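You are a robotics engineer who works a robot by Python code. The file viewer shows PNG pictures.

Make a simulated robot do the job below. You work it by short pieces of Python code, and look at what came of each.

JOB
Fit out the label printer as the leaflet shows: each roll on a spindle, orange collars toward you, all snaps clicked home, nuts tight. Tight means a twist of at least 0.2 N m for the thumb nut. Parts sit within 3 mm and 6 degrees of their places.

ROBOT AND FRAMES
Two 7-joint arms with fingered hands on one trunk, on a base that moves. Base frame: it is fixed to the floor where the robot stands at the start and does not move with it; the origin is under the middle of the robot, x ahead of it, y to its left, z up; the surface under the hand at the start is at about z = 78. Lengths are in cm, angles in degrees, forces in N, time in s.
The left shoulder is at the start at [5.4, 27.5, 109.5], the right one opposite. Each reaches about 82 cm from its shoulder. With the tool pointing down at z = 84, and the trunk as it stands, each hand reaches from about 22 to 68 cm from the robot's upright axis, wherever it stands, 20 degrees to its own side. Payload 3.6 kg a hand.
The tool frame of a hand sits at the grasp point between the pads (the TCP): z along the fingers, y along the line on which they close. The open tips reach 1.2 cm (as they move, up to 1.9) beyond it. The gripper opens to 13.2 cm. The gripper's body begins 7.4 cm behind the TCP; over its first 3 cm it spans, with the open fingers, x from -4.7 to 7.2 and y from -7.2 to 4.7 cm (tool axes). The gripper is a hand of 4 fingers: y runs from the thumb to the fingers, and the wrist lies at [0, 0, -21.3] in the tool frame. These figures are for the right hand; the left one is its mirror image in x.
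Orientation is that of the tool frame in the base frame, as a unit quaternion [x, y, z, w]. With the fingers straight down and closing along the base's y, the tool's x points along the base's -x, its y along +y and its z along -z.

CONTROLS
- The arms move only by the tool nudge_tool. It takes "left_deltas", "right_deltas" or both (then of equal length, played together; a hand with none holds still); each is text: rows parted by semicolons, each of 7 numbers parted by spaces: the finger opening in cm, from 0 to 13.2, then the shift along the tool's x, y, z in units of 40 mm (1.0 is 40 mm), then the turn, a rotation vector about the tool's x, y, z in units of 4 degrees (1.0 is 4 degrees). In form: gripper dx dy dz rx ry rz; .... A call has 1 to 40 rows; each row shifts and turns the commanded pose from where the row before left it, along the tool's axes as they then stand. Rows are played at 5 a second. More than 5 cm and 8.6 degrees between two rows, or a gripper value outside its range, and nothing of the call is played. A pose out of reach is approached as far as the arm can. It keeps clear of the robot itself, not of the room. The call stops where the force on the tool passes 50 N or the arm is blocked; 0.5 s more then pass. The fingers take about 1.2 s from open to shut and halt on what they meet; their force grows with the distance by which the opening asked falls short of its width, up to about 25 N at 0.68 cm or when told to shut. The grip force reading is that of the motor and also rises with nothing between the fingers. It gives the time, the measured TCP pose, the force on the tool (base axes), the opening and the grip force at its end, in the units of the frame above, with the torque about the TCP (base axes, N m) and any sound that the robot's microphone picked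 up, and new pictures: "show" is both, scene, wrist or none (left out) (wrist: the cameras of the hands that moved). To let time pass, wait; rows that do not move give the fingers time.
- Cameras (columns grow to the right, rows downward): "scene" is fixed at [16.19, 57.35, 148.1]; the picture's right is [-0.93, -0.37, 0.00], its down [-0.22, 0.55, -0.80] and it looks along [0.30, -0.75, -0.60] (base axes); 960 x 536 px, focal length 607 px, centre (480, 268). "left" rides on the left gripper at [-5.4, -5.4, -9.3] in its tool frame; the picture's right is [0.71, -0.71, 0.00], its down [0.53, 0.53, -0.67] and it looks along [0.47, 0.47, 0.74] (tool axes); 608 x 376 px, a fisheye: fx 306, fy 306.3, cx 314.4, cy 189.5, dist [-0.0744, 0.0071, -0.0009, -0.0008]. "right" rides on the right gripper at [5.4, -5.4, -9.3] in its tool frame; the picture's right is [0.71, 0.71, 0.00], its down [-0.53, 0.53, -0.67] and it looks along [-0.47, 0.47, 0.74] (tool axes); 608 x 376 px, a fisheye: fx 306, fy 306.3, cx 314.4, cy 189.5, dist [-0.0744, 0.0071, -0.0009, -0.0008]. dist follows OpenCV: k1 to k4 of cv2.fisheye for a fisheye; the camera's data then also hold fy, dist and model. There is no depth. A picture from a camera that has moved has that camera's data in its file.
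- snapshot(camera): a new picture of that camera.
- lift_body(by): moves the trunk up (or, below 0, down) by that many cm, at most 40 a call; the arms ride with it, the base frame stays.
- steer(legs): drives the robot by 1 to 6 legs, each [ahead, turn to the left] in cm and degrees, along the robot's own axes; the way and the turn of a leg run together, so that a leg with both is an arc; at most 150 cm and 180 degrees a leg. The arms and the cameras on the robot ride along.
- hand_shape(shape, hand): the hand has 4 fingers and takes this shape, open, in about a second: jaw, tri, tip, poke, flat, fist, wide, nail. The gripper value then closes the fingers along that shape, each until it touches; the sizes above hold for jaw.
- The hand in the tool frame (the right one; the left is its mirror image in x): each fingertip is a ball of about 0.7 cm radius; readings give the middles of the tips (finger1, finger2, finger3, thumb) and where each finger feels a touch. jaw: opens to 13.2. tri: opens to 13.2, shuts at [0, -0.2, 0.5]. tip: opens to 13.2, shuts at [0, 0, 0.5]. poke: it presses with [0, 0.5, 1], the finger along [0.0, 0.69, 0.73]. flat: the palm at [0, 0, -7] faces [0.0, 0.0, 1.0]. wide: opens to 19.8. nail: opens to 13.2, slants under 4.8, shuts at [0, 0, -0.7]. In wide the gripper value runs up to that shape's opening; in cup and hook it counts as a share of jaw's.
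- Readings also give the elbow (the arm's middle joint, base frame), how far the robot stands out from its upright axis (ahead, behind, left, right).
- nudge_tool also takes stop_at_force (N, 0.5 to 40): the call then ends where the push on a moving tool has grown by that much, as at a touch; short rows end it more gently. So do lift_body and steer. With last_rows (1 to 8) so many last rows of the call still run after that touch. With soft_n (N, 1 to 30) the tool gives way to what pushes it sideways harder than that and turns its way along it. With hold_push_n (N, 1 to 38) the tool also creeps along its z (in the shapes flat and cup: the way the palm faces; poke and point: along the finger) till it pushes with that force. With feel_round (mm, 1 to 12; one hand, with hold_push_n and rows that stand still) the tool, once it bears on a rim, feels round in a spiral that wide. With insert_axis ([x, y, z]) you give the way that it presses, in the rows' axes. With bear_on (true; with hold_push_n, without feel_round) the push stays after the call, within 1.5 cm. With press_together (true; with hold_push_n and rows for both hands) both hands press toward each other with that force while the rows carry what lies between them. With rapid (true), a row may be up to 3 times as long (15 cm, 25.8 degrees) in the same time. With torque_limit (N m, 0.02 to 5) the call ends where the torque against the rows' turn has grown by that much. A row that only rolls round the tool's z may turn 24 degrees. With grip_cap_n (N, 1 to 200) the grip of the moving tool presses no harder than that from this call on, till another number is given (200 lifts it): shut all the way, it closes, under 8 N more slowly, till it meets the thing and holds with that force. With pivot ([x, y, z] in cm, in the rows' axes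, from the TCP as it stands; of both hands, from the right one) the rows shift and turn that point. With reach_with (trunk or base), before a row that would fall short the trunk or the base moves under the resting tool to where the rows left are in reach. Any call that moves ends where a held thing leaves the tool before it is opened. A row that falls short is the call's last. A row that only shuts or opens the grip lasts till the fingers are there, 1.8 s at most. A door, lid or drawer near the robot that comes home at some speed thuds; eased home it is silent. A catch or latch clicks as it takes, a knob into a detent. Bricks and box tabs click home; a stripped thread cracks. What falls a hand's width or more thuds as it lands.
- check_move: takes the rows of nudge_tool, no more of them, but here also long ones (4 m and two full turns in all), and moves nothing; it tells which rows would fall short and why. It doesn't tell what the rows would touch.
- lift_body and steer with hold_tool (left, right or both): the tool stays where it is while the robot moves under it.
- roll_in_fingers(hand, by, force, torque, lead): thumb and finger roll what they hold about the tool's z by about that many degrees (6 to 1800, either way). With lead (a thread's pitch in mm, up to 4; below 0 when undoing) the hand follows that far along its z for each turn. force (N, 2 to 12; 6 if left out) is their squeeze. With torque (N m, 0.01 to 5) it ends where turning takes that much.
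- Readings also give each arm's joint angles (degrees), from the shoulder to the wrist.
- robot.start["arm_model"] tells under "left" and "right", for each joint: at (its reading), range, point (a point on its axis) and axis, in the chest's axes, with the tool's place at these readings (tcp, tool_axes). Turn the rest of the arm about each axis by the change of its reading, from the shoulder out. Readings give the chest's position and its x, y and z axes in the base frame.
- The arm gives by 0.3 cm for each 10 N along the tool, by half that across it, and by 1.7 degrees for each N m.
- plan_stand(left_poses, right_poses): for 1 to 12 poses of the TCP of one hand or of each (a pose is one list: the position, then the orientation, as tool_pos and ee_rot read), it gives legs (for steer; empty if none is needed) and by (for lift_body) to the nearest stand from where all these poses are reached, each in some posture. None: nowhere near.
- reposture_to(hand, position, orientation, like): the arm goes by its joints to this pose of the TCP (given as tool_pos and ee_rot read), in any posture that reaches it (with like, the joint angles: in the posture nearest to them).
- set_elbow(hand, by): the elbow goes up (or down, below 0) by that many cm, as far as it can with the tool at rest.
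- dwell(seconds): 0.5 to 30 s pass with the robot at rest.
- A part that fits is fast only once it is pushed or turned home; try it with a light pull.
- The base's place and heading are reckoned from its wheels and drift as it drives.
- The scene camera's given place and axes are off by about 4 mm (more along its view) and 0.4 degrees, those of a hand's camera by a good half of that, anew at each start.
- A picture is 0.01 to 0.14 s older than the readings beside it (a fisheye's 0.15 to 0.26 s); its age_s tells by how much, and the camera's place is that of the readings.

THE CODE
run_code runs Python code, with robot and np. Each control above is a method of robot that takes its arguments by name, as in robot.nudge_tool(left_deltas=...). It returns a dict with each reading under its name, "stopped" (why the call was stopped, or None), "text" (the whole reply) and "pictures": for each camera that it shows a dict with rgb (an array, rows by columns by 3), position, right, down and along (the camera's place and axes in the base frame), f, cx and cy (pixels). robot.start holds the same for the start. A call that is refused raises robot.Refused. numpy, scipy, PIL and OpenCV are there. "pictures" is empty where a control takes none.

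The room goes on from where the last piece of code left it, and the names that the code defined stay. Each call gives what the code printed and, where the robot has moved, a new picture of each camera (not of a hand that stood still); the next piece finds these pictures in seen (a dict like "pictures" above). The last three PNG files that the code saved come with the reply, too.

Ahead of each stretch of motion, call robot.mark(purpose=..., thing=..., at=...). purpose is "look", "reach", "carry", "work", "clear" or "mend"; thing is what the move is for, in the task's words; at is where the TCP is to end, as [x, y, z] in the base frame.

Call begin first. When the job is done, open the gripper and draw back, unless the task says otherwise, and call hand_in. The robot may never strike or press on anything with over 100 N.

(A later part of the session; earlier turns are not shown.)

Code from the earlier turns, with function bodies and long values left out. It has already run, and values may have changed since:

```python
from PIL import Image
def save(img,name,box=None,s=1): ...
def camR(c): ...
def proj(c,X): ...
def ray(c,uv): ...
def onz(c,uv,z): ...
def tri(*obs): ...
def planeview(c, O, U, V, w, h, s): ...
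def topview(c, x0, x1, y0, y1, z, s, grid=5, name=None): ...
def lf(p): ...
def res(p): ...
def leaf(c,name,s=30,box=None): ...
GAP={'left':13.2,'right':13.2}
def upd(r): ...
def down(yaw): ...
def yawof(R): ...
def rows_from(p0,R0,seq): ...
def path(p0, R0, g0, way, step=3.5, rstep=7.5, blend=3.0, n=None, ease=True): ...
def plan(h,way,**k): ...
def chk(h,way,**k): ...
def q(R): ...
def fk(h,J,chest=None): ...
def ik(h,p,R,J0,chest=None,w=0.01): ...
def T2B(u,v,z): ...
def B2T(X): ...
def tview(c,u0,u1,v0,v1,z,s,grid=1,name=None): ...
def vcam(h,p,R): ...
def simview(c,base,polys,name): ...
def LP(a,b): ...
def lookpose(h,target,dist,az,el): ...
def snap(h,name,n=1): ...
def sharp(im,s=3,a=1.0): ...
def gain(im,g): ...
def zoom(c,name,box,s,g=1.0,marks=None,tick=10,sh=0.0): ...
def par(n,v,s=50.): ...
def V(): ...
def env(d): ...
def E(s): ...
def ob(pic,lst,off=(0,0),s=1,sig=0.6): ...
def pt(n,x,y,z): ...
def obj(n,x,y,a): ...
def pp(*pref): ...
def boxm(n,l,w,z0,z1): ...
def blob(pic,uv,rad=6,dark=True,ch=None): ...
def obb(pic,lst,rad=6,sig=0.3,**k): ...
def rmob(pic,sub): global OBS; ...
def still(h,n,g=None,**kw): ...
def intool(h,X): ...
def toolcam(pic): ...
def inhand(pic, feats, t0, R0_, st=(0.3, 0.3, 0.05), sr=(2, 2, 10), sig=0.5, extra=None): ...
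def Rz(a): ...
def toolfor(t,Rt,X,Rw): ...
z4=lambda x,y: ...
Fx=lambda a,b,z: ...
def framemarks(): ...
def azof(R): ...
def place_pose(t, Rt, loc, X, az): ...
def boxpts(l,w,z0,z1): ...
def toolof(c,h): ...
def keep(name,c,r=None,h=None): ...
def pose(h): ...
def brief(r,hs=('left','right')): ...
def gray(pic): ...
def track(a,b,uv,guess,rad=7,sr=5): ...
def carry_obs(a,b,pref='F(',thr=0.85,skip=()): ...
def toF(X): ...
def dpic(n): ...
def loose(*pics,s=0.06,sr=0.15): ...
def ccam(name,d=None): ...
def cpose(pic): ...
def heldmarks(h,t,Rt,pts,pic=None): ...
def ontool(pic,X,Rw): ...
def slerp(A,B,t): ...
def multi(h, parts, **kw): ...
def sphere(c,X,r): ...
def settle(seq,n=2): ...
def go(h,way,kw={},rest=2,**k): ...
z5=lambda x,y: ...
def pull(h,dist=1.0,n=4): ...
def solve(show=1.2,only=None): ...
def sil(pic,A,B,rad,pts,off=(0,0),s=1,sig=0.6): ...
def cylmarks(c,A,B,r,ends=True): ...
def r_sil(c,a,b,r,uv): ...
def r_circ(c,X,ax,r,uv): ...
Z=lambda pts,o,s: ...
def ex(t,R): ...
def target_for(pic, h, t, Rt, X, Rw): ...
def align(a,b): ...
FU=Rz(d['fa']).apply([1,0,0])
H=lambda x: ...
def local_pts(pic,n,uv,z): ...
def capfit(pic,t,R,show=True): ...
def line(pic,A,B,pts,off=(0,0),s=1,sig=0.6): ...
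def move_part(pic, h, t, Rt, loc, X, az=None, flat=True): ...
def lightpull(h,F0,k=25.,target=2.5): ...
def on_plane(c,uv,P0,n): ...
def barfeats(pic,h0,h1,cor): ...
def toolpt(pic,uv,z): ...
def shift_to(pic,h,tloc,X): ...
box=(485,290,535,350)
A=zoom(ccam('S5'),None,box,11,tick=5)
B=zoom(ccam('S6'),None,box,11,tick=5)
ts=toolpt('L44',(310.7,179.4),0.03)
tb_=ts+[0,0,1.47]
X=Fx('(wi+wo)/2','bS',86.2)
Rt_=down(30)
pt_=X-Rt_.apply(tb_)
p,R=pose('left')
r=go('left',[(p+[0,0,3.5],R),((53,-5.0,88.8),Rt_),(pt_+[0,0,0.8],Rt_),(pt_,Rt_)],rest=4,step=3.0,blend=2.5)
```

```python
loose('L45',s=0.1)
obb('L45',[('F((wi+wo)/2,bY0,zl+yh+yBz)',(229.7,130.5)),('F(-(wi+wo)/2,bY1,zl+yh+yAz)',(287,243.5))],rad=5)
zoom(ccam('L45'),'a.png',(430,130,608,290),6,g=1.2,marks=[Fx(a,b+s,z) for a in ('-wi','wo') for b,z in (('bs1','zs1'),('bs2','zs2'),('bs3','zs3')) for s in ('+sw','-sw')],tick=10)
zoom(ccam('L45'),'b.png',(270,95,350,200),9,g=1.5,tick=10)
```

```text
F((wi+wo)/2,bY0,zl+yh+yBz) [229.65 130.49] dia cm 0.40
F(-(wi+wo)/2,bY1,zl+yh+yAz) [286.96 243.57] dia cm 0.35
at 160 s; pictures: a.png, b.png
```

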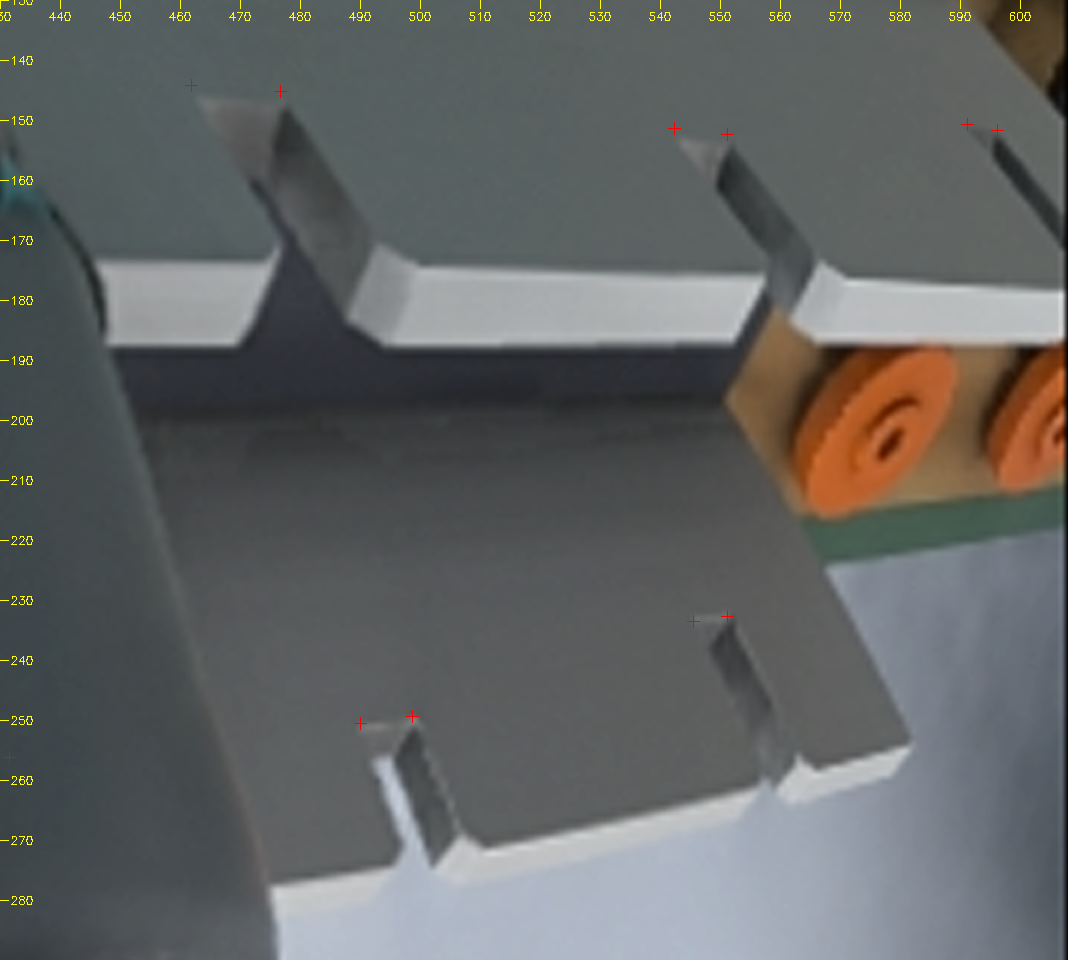

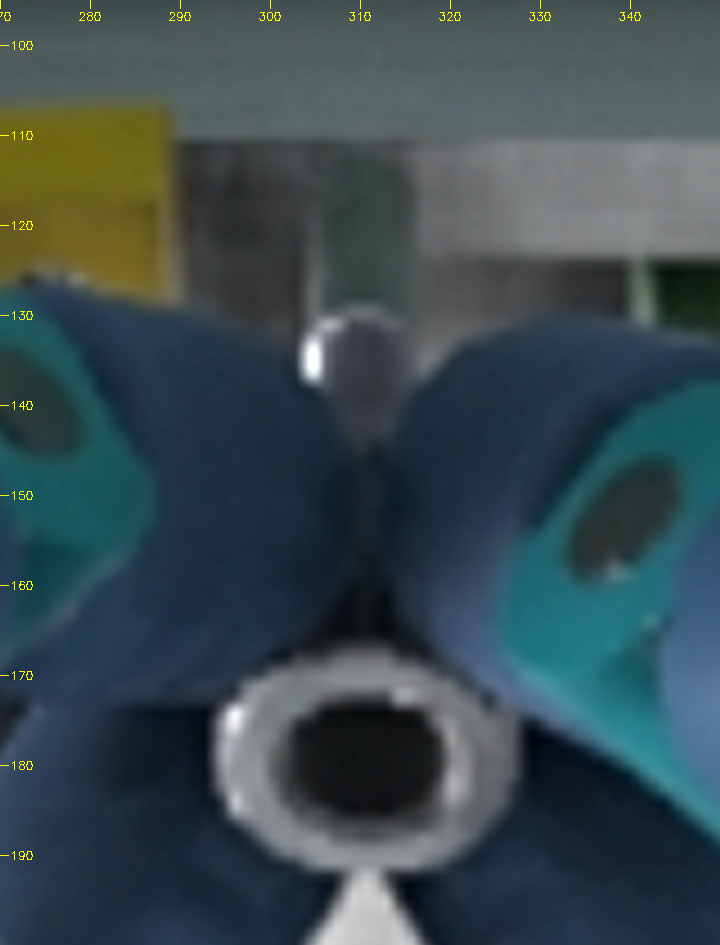

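```python
par('bE',-21.8,2)
ob('L45',[('F(wo,bs1-sw,zs1)',(286,104)),('F(wo,bs1+sw,zs1)',(197,96)),('F(wo,bs2-sw,zs2)',(730,141)),('F(wo,bs2+sw,zs2)',(676,135)),('F(wo,bs3-sw,zs3)',(997,133)),('F(wo,bs3+sw,zs3)',(968,126)),
 ('F(wo,bs1-sw-ch,zt)',(418,266)),('F(wi,bs1-sw-ch,zt)',(386,346)),('F(wo,bs1+sw+ch,zt)',(274,260)),('F(wi,bs1+sw+ch,zt)',(240,346)),
 ('F(wo,bs2-sw-ch,zt)',(848,278)),('F(wi,bs2-sw-ch,zt)',(816,344)),('F(wo,bs2+sw+ch,zt)',(766,273)),('F(wi,bs2+sw+ch,zt)',(733,344)),
 ('F(-wi,bs2-sw,zs2)',(415,722)),('F(-wi,bs2+sw,zs2)',(361,726)),('F(-wi,bs3-sw,zs3)',(730,617)),('F(-wi,bs3+sw,zs3)',(695,620)),
 ('F(-wi,bs2-sw-ch,zt)',(484,849)),('F(-wi,bs2+sw+ch,zt)',(396,866)),('F(-wi,bs3-sw-ch,zt)',(816,771)),('F(-wi,bs3+sw+ch,zt)',(759,787)),('F(-wi,bE,zt)',(914,744)),('F(-wo,bE,zt)',(896,776))],off=(430,130),s=6,sig=0.8)
ob('L45',[('F((wi+wo)/2,bS,zl)',(310.3,117.2))],sig=0.6)
solve(only=['L45_','L40_','bs','zs','sw','ch','bE','zt'],show=1.9)
pp('L45_','bs','zs','sw','ch','bE','zt')
p,R=cpose('L45'); print(toF(p+R.apply(tb_)))
p1,R=shift_to('L45','left',tb_,Fx('(wi+wo)/2','bS',86.05))
r=go('left',[(p1,R)],rest=2,n=1,ease=False)
c=snap('left','L46',2); loose('L46',s=0.1); carry_obs('L45','L46'); solve(only=['L46_'],show=9)
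p,R=cpose('L46'); print(toF(p+R.apply(tb_)))
```

```text
rms 0.41 n 541
    L13 F(-wi,bD0,zd) [-1.3  2.4]
    L19 O("rb",-(wi+wo)/2,0,zB+rh) [-1.7  0.1]
    L41 F(gBa,gBb+gb,zd+gh+gBz) [ 0.2 -1. ]
    L8 F(gAa,gAb+gb,zd+gh+gAz) [1.2 1.1]
zt=88.11±0.01; bs1=-4.79±0.01; bs2=-10.79±0.02; bs3=-18.15±0.06; sw=0.45±0.01; zs1=86.02±0.01; zs2=86.05±0.01; zs3=85.06±0.04; ch=0.27±0.02; L45_dx=0.07±0.02; L45_wx=-0.09±0.09; L45_dy=0.03±0.02; L45_wy=-0.01±0.10; L45_dz=-0.08±0.02; L45_wz=0.00±0.08; bE=-22.05±0.13
[ 4.43  2.97 86.44]
t 161.6 stopped: None
  left [46.86, -13.39, 87.52] yaw 29.79 z [-0.003, -0.005, -1.0] F [0.04, -0.02, 0.03] T [0.03, 0.02, -0.02] gap 0.98 grip 10.0 J [83.6, 28.9, -66.1, 100.6, -94.9, 95.6, 50.3]
  extra {'left_touch': [[-0.6, -0.1, 0.53], [-0.14, 0.58, 0.51], [0.61, 0.11, 0.48], [0.13, -0.55, 0.55]]}
tracked 25
rms 0.41 n 566
[ 4.59  3.01 86.01]
at 162 s; pictures: scene, left
```

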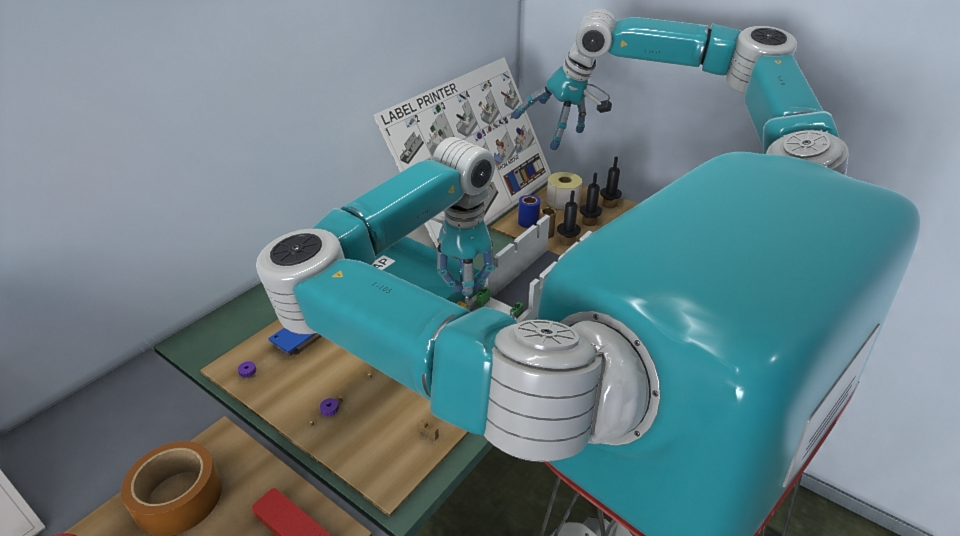

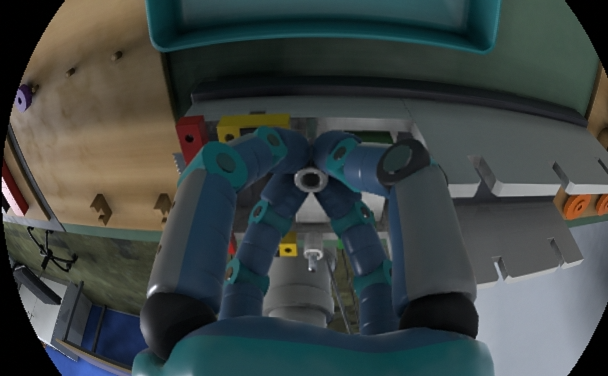

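```python
p,R=pose('left')
r=go('left',[(p+[-0.04,0.0,-0.2],R),(p+[-0.04,0.0,-1.55],R)],rest=1,n=5,ease=False,kw=dict(stop_at_force=4))
c=snap('left','L47',2)
zoom(ccam('L47'),'a.png',(230,100,400,230),6,g=1.4,tick=10)
```

```text
t 163.3 stopped: None
  left [47.01, -13.33, 85.97] yaw 29.79 z [-0.003, -0.006, -1.0] F [-1.3, 0.2, -0.6] T [0.01, 0.0, -0.01] gap 0.92 grip 10.1 J [82.2, 28.6, -67.3, 100.5, -96.5, 94.3, 50.1]
  extra {'left_touch': [[-0.6, -0.09, 0.54], [-0.19, 0.64, 0.5], [0.54, 0.14, 0.45], [0.1, -0.59, 0.48]]}
at 163 s; pictures: scene, left, a.png
```

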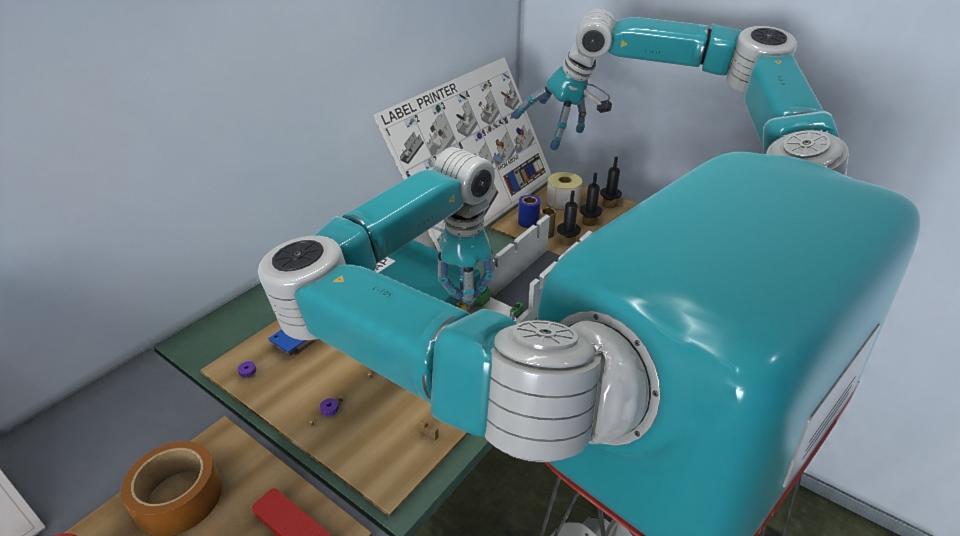

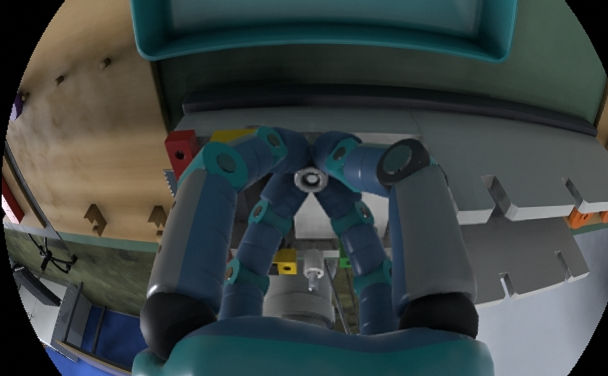

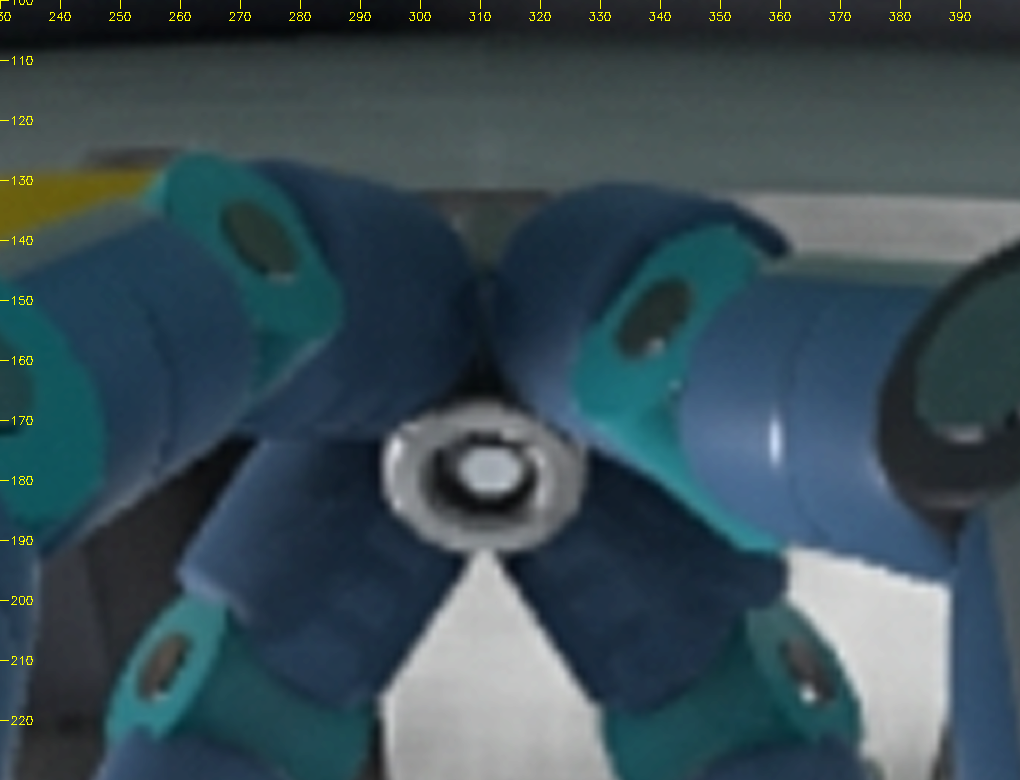

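```python
c=toolcam('L47')
for nm,uv,y in (('DIP',(273.5,139.5),-0.75),('PIP',(225,164),-0.95)):
    for yy in (y+0.15,y,y-0.15): print(nm,on_plane(c,uv,np.array([0,yy,0]),np.array([0,1.,0])))
for nm,uv,x in (('DIP',(339,152.5),-0.75),('PIP',(397,159),-0.95)):
    print('thumb',nm,on_plane(c,uv,np.array([x,0,0]),np.array([1.,0,0])))
for nm,uv,x in (('DIP',(256.5,210.5),-0.75),('PIP',(230,274),-0.95)):
    print('f2',nm,on_plane(c,uv,np.array([x,0,0]),np.array([1.,0,0])))
c=toolcam('L38')
for nm,uv,y in (('DIP',(242,117),-0.75),('PIP',(191,145),-0.95)):
    print('gap3.6',nm,on_plane(c,uv,np.array([0,y,0]),np.array([0,1.,0])))
c=toolcam('L34')
for nm,uv,y in (('DIP',(219.5,101),-0.75),('PIP',(171,136),-0.95)):
    print('gap5.5',nm,on_plane(c,uv,np.array([0,y,0]),np.array([0,1.,0])))
```

```text
DIP [-2.37 -0.6  -0.32]
DIP [-2.46 -0.75 -0.59]
DIP [-2.55 -0.9  -0.86]
PIP [-3.78 -0.8  -3.2 ]
PIP [-3.83 -0.95 -3.39]
PIP [-3.88 -1.1  -3.58]
thumb DIP [-0.75 -2.11 -1.01]
thumb PIP [-0.95 -4.01 -3.36]
f2 DIP [-0.75  2.38 -0.58]
f2 PIP [-0.95  3.21 -3.44]
gap3.6 DIP [-3.81 -0.75 -0.68]
gap3.6 PIP [-4.83 -0.95 -3.55]
gap5.5 DIP [-4.74 -0.75 -0.73]
gap5.5 PIP [-5.37 -0.95 -3.71]
at 163 s; pictures: none, as the robot has not moved
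```

```python
robot.mark(purpose='clear',thing='second white spacer',at=[47.0,-13.3,88.5])
r=still('left',1,g=2.1)
p,R=pose('left')
G=Fx(-3.33,-0.2,86.3); print(G)
robot.mark(purpose='mend',thing='near green guide',at=G.round(1).tolist())
r=go('left',[(p+[0,0,2.6],R,2.1),(Fx(0,1.5,89.3),down(12),0.6),(Fx(-3.33,-0.2,89.0),down(0),0),(G,down(0),0)],rest=3,step=2.0,blend=1.0,kw=dict(grip_cap_n=10))
print(r['left_fingertips'])
c=snap('left','L48',2)
zoom(ccam('L48'),'a.png',(150,40,520,300),3,g=1.3,marks=framemarks(),tick=20)
```

```text
t 164.6 stopped: None
  left [47.06, -13.34, 86.0] yaw 29.81 z [-0.002, -0.006, -1.0] F [-0.41, 0.01, -0.1] T [0.0, -0.01, 0.01] gap 2.04 grip 0.0 J [82.3, 28.6, -67.3, 100.5, -96.5, 94.3, 50.1]
[ 38.4  -14.34  86.3 ]
t 167.1 stopped: None
  left [38.2, -14.19, 86.1] yaw 0.23 z [0.002, 0.004, -1.0] F [0.13, 0.1, 0.64] T [0.03, -0.02, 0.01] gap 0.01 grip 9.9 J [85.1, 21.0, -69.6, 108.0, -95.9, 94.8, 36.2]
[[-0.62, 0.05, 0.64], [0.02, 0.5, 0.61], [0.78, -0.03, 0.6], [0.06, -0.48, 0.6]]
at 167 s; pictures: scene, left, a.png
```

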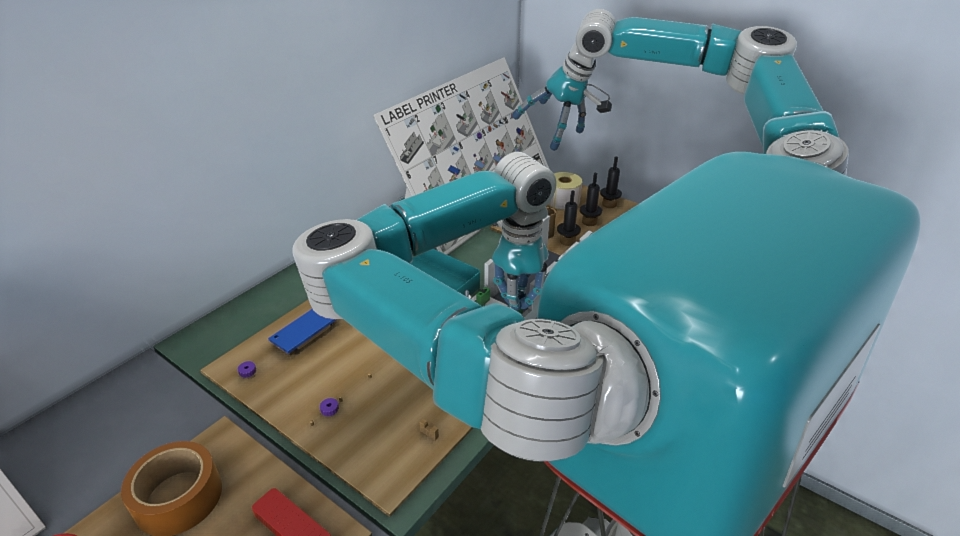

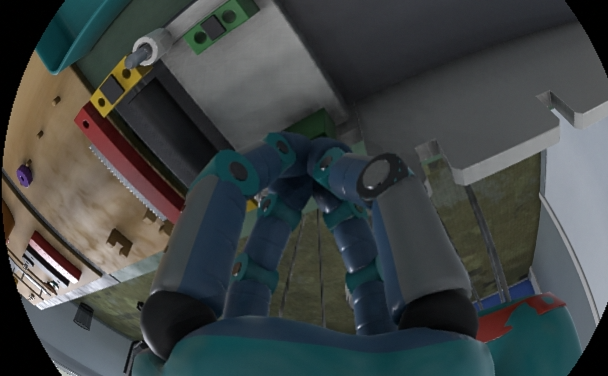

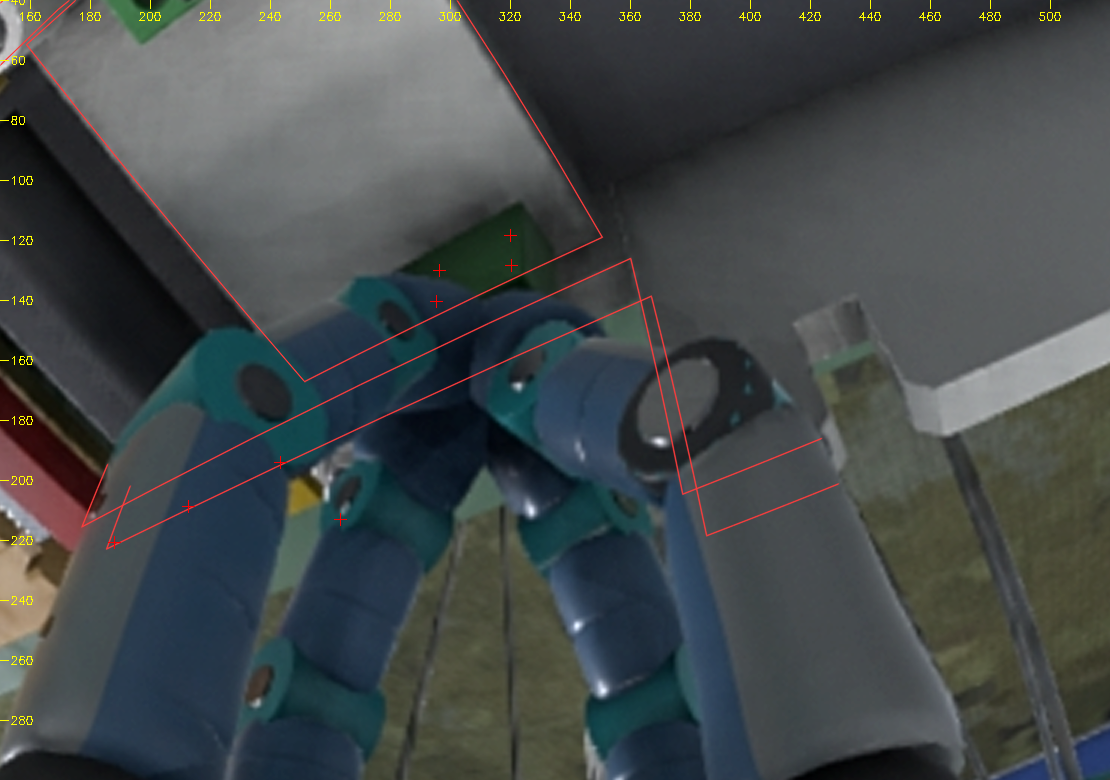

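```python
p,R=pose('left'); print(toF(p))
r=go('left',[(p+[0.1,-0.05,-0.2],R)],rest=0,n=1,ease=False)
r=still('left',8,hold_push_n=14)
```

```text
[-3.56 -0.1  86.1 ]
t 167.7 stopped: None
  left [38.33, -14.38, 85.99] yaw 0.28 z [0.001, 0.004, -1.0] F [-0.1, 0.5, 3.0] T [0.01, 0.01, 0.02] gap 0.01 grip 10.0 J [85.0, 20.9, -69.7, 107.6, -96.0, 94.7, 35.9]
  extra {'heard': 'snap'}
t 169.5 stopped: None
  left [38.34, -14.38, 86.02] yaw 0.21 z [0.004, 0.003, -1.0] F [-0.05, 3.32, 12.55] T [0.17, -0.01, 0.02] gap 0.01 grip 10.0 J [85.0, 20.8, -69.8, 107.6, -96.2, 94.7, 35.9]
  extra {'left_touch': [None, [0.03, 0.31, 0.89], None, None]}
at 170 s; pictures: scene
```

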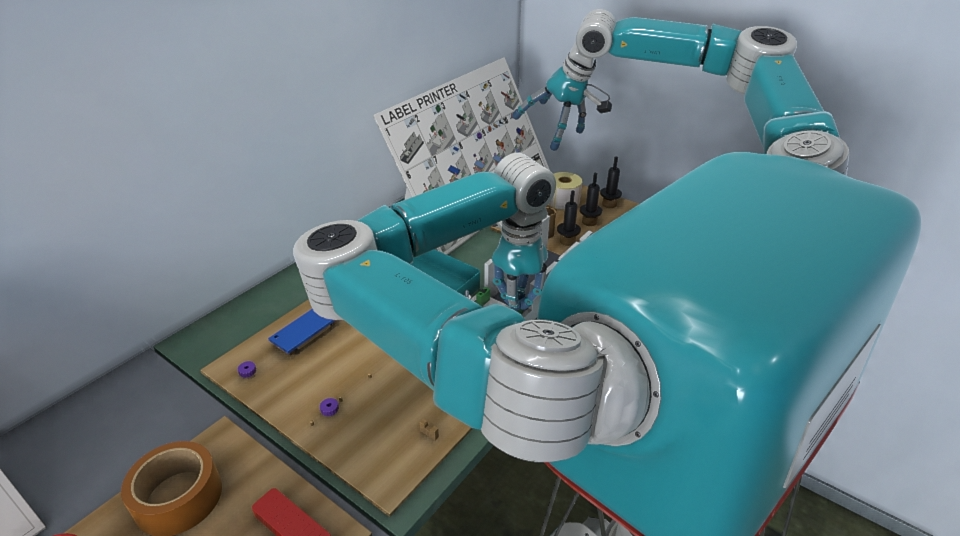

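```python
p,R=pose('left')
Gp=E('O("bp",0.6,(pb0+pb1)/2,zP)'); print(Gp,toF(Gp))
hov=np.array([Gp[0],Gp[1],85.0])
robot.mark(purpose='reach',thing='blue plate',at=[round(Gp[0],1),round(Gp[1],1),81.0])
r=go('left',[(p+[0,0,4.2],down(0),0),((62,-3,88.5),down(58),5),(hov,down(75.2),7.0)],rest=0,step=3.4,rstep=8,blend=2.0)
r=upd(robot.hand_shape(shape='tip',hand='left')); GAP['left']=13.2; brief(r,('left',)); print(r['left_fingertips'])
c=snap('left','L49',3)
d=V()
pm=[np.array([E(f'O("bp",{x},{y},zP)') for x,y in (('pl','pb0'),('pl','pb1'),('-pl','pb1'),('-pl','pb0'),('pl','pb0'))]),E('O("bp",4.54,0,zP)'),E('O("bp",-4.54,0,zP)')]
tr=E('Q("trL")'); tm=np.array([tr+FU*k for k in (0,8,16,24)]) if np.size(FU)==3 else None
print(FU)
zoom(ccam('L49'),'a.png',(0,0,608,376),2,g=1.2,marks=pm+([tm] if tm is not None else []),tick=50)
cs=snap('scene','S7',3)
box=(485,290,535,350)
A=zoom(ccam('S5'),None,box,11,tick=5); B=zoom(ccam('S7'),None,box,11,tick=5)
Image.fromarray(np.hstack([A,B])).save('b.png')
```

```text
[70.79 -0.03 80.7 ] [24.24 22.02 80.7 ]
t 172.8 stopped: None
  left [70.62, 0.0, 84.15] yaw 75.24 z [-0.004, 0.004, -1.0] F [0.2, -0.6, 0.1] T [-0.01, -0.01, 0.0] gap 7.0 grip 0.1 J [76.6, 45.7, -64.5, 71.5, -96.4, 90.4, 49.0]
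t 173.7 stopped: None
  left [70.66, -0.09, 84.06] yaw 75.27 z [-0.001, 0.007, -1.0] F [-0.3, -1.6, 0.1] T [-0.04, -0.01, -0.03] gap 12.78 grip 0.0 J [76.7, 45.6, -64.6, 71.6, -96.4, 90.4, 49.1]
[[-9.09, 0.06, -0.49], [0.05, 7.23, 0.61], [9.16, 0.03, -0.6], [0.02, -7.2, 0.5]]
[ 0.97 -0.26  0.  ]
at 174 s; pictures: scene, left, a.png, b.png
```

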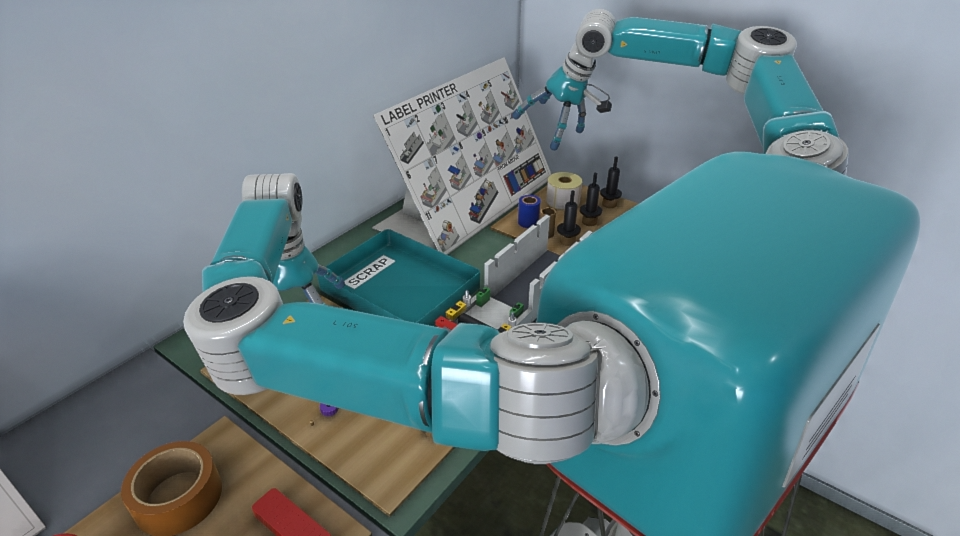

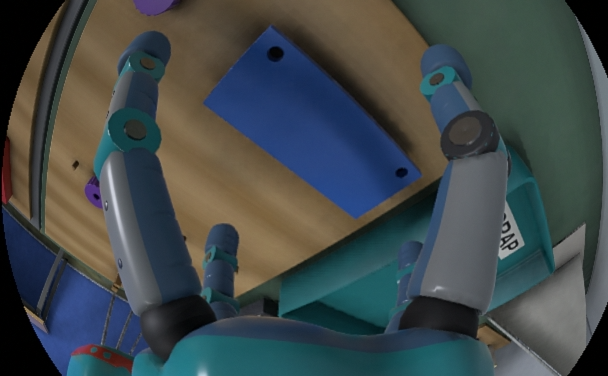

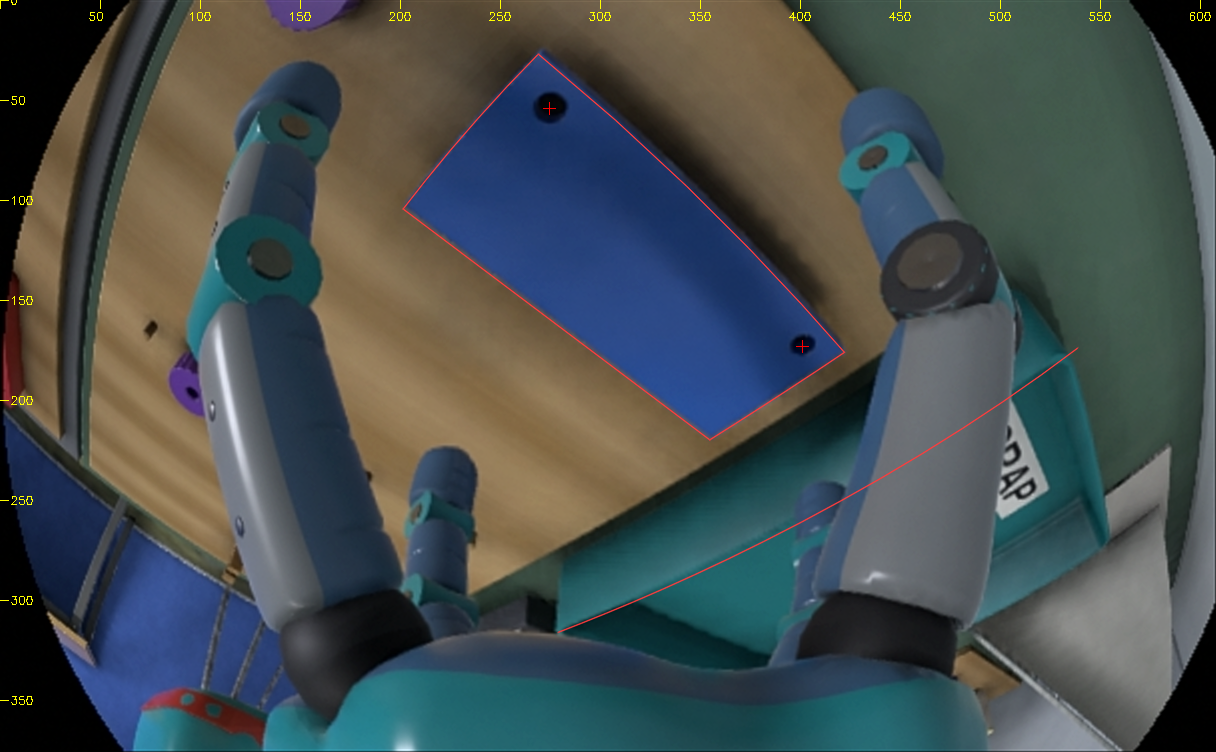

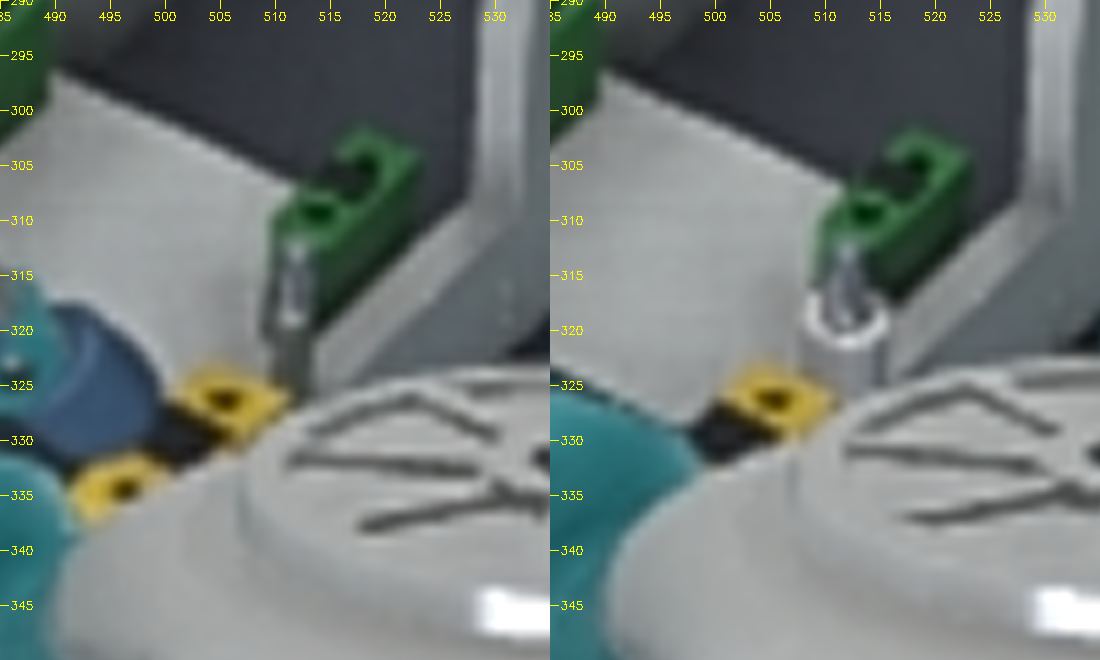

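```python
loose('L49',s=0.07)
c=snap('left','L49',4)
obb('L49',[('O("bp",(wi+wo)/2,0,zP)',(274.8,53.5))],rad=11); obb('L49',[('O("bp",-(wi+wo)/2,0,zP)',(401.5,172.3))],rad=8)
zoom(ccam('L49'),'a.png',(190,10,440,230),4.5,g=-0.6,marks=pm,tick=10)
zoom(ccam('L43'),'b.png',(380,0,608,130),5,g=-0.6,marks=pm,tick=10)
zoom(ccam('S6'),'c.png',(260,295,350,360),10,g=-0.7,marks=pm,tick=10)
```

```text
O("bp",(wi+wo)/2,0,zP) [274.9   53.46] dia cm 0.65
O("bp",-(wi+wo)/2,0,zP) [400.89 172.14] dia cm 0.57
at 174 s; pictures: a.png, b.png, c.png
```

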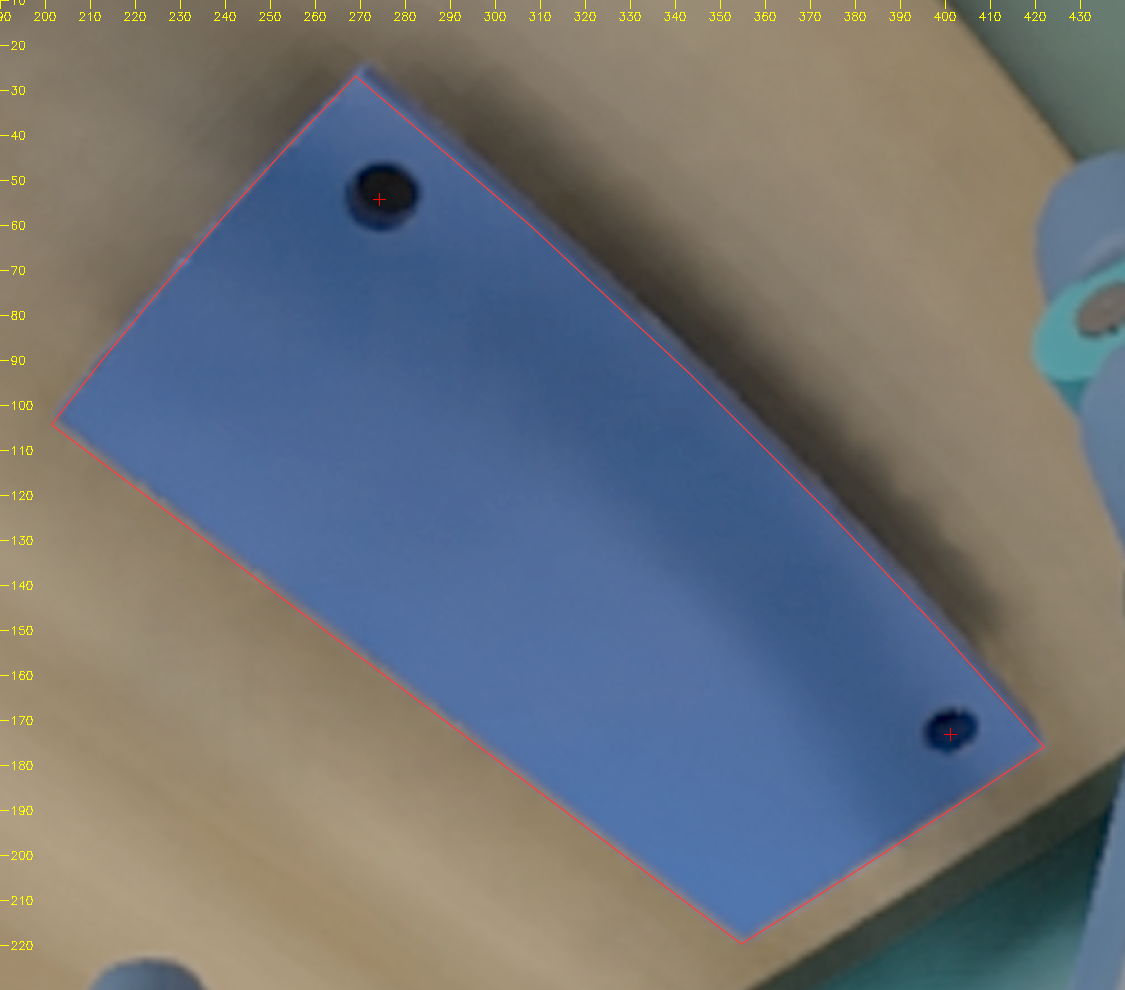

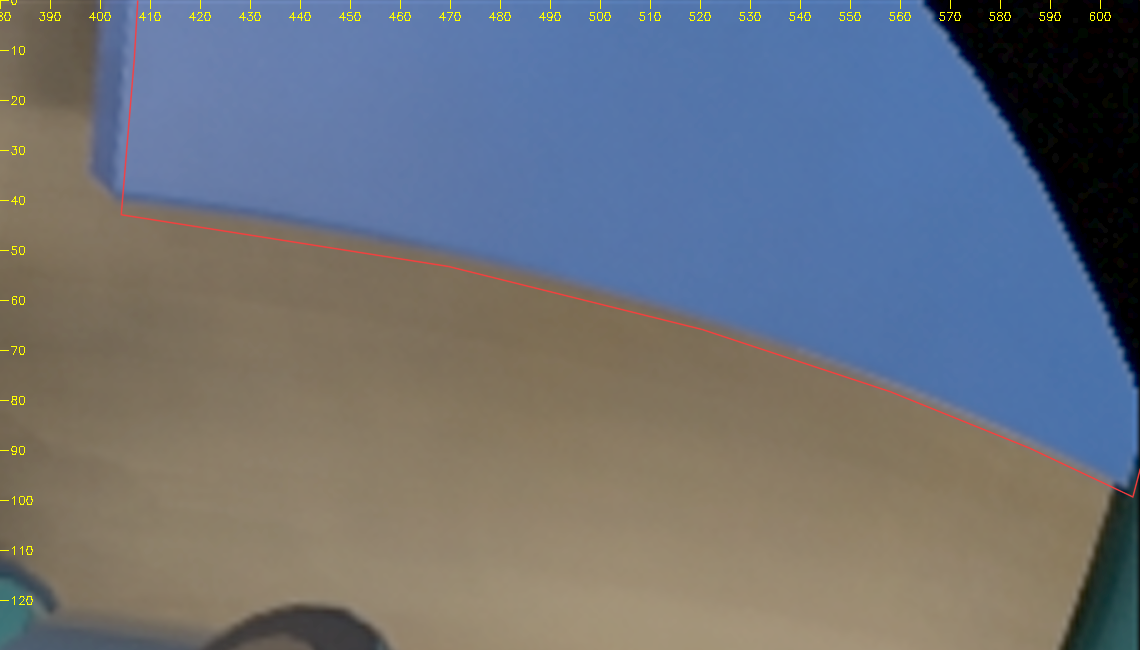

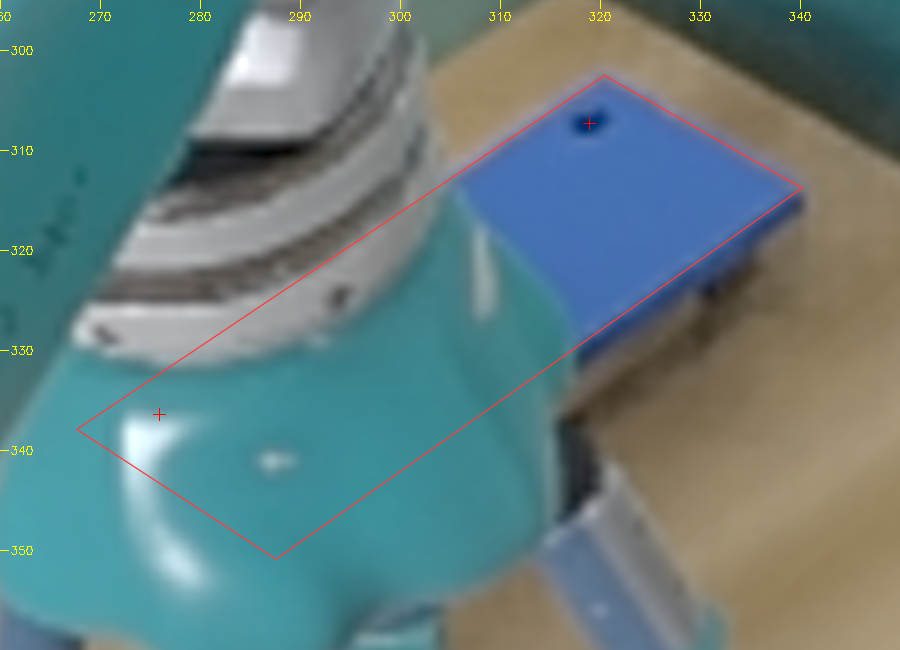

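```python
par('pth',0.4,0.3); loose('L43',s=0.12)
ob('L49',[('O("bp",pl,pb0,zP)',(358,76)),('O("bp",pl,pb0,zP-pth)',(368,62)),('O("bp",pl,pb1,zP)',(54,417)),('O("bp",-pl,pb1,zP)',(743,939)),('O("bp",-pl,pb0,zP)',(1045,742))],off=(190,10),s=4.5)
ob('L43',[('O("bp",pl,pb1,zP)',(116,198)),('O("bp",pl,pb1,zP-pth)',(91,171))],off=(380,0),s=5)
ob('L43',[('Q("spA")',(306.8,182.2))])
solve(only=['L49_','L43_','bp_','pl','pb','zP','pth'],show=2.5); pp('L49_','L43_','bp_','pl','pb','zP','pth')
for i,n in enumerate(['S0','S4']):
    zoom(ccam(n),'ab'[i]+'.png',(260,295,350,365),11,g=-0.6,tick=10)
```

```text
rms 0.4 n 576
    L13 F(-wi,bD0,zd) [-1.3  2.4]
bp_x=72.28±0.02; bp_y=-1.05±0.01; bp_a=75.20±0.14; zP=80.70±0.02; pl=5.57±0.02; pb0=-0.78±0.02; pb1=4.18±0.02; L49_dx=-0.02±0.02; L49_wx=0.00±0.14; L49_dy=0.01±0.02; L49_wy=0.00±0.15; L49_dz=0.08±0.04; L49_wz=0.05±0.13; pth=0.63±0.07; L43_dx=-0.08±0.04; L43_wx=0.01±0.15; L43_dy=0.01±0.02; L43_wy=0.02±0.15; L43_dz=0.10±0.05; L43_wz=0.04±0.14
at 174 s; pictures: a.png, b.png
```

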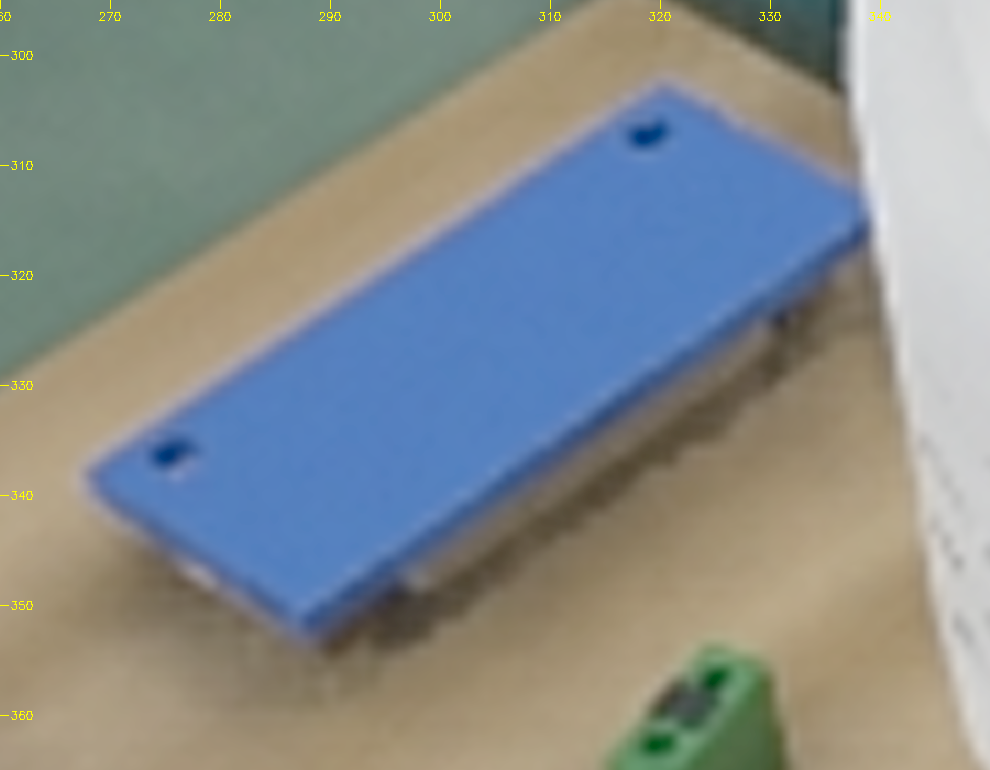

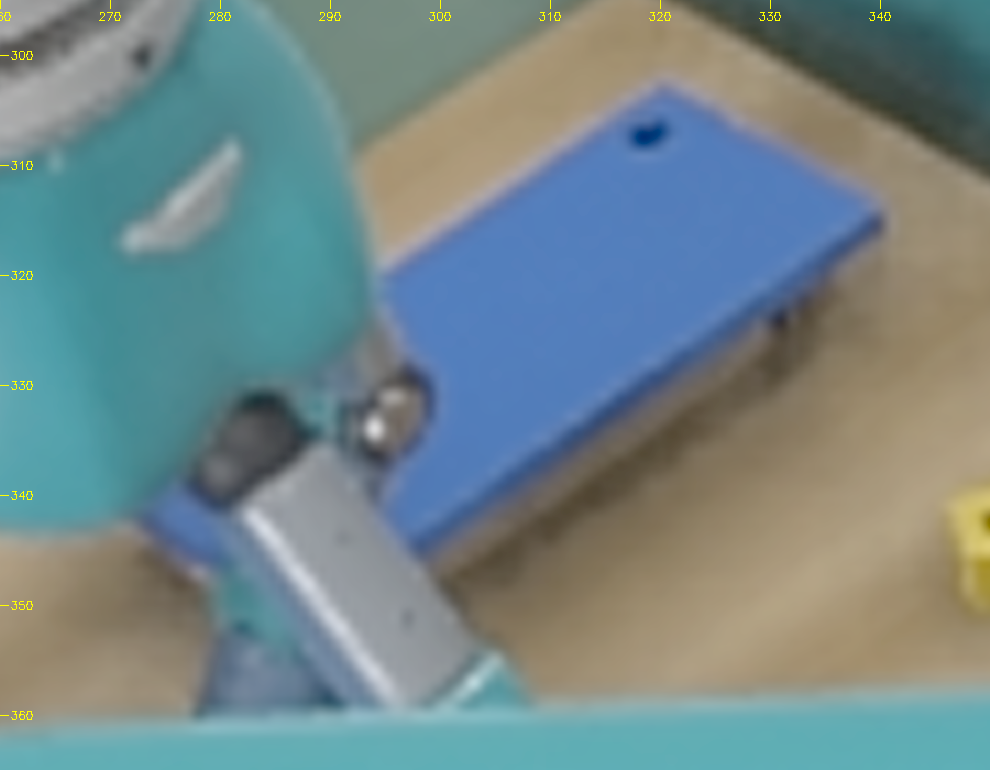

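```python
Gp=E('O("bp",0.35,(pb0+pb1)/2,80.87)')
p1,R=shift_to('L49','left',np.zeros(3),Gp); print(p1)
p,_=pose('left')
r=go('left',[((p1[0],p1[1],82.8),down(75.2),6.6),(p1,down(75.2),6.4)],rest=4,step=1.0,blend=0.5)
print(r['left_fingertips'])
c=snap('left','L50',3)
zoom(ccam('L50'),'a.png',(130,10,480,290),3.3,g=-0.7,marks=pm,tick=20)
```

```text
[70.74 -0.29 80.79]
t 176.0 stopped: None
  left [70.83, -0.25, 80.91] yaw 75.28 z [0.0, -0.003, -1.0] F [0.07, -0.17, -0.2] T [0.0, 0.01, -0.01] gap 6.36 grip 0.1 J [74.2, 44.1, -65.5, 70.2, -98.1, 86.9, 48.5]
[[-9.41, 0.01, -0.74], [0.05, 3.76, 0.47], [9.16, 0.03, -0.6], [-0.01, -3.82, 0.52]]
at 176 s; pictures: scene, left, a.png
```

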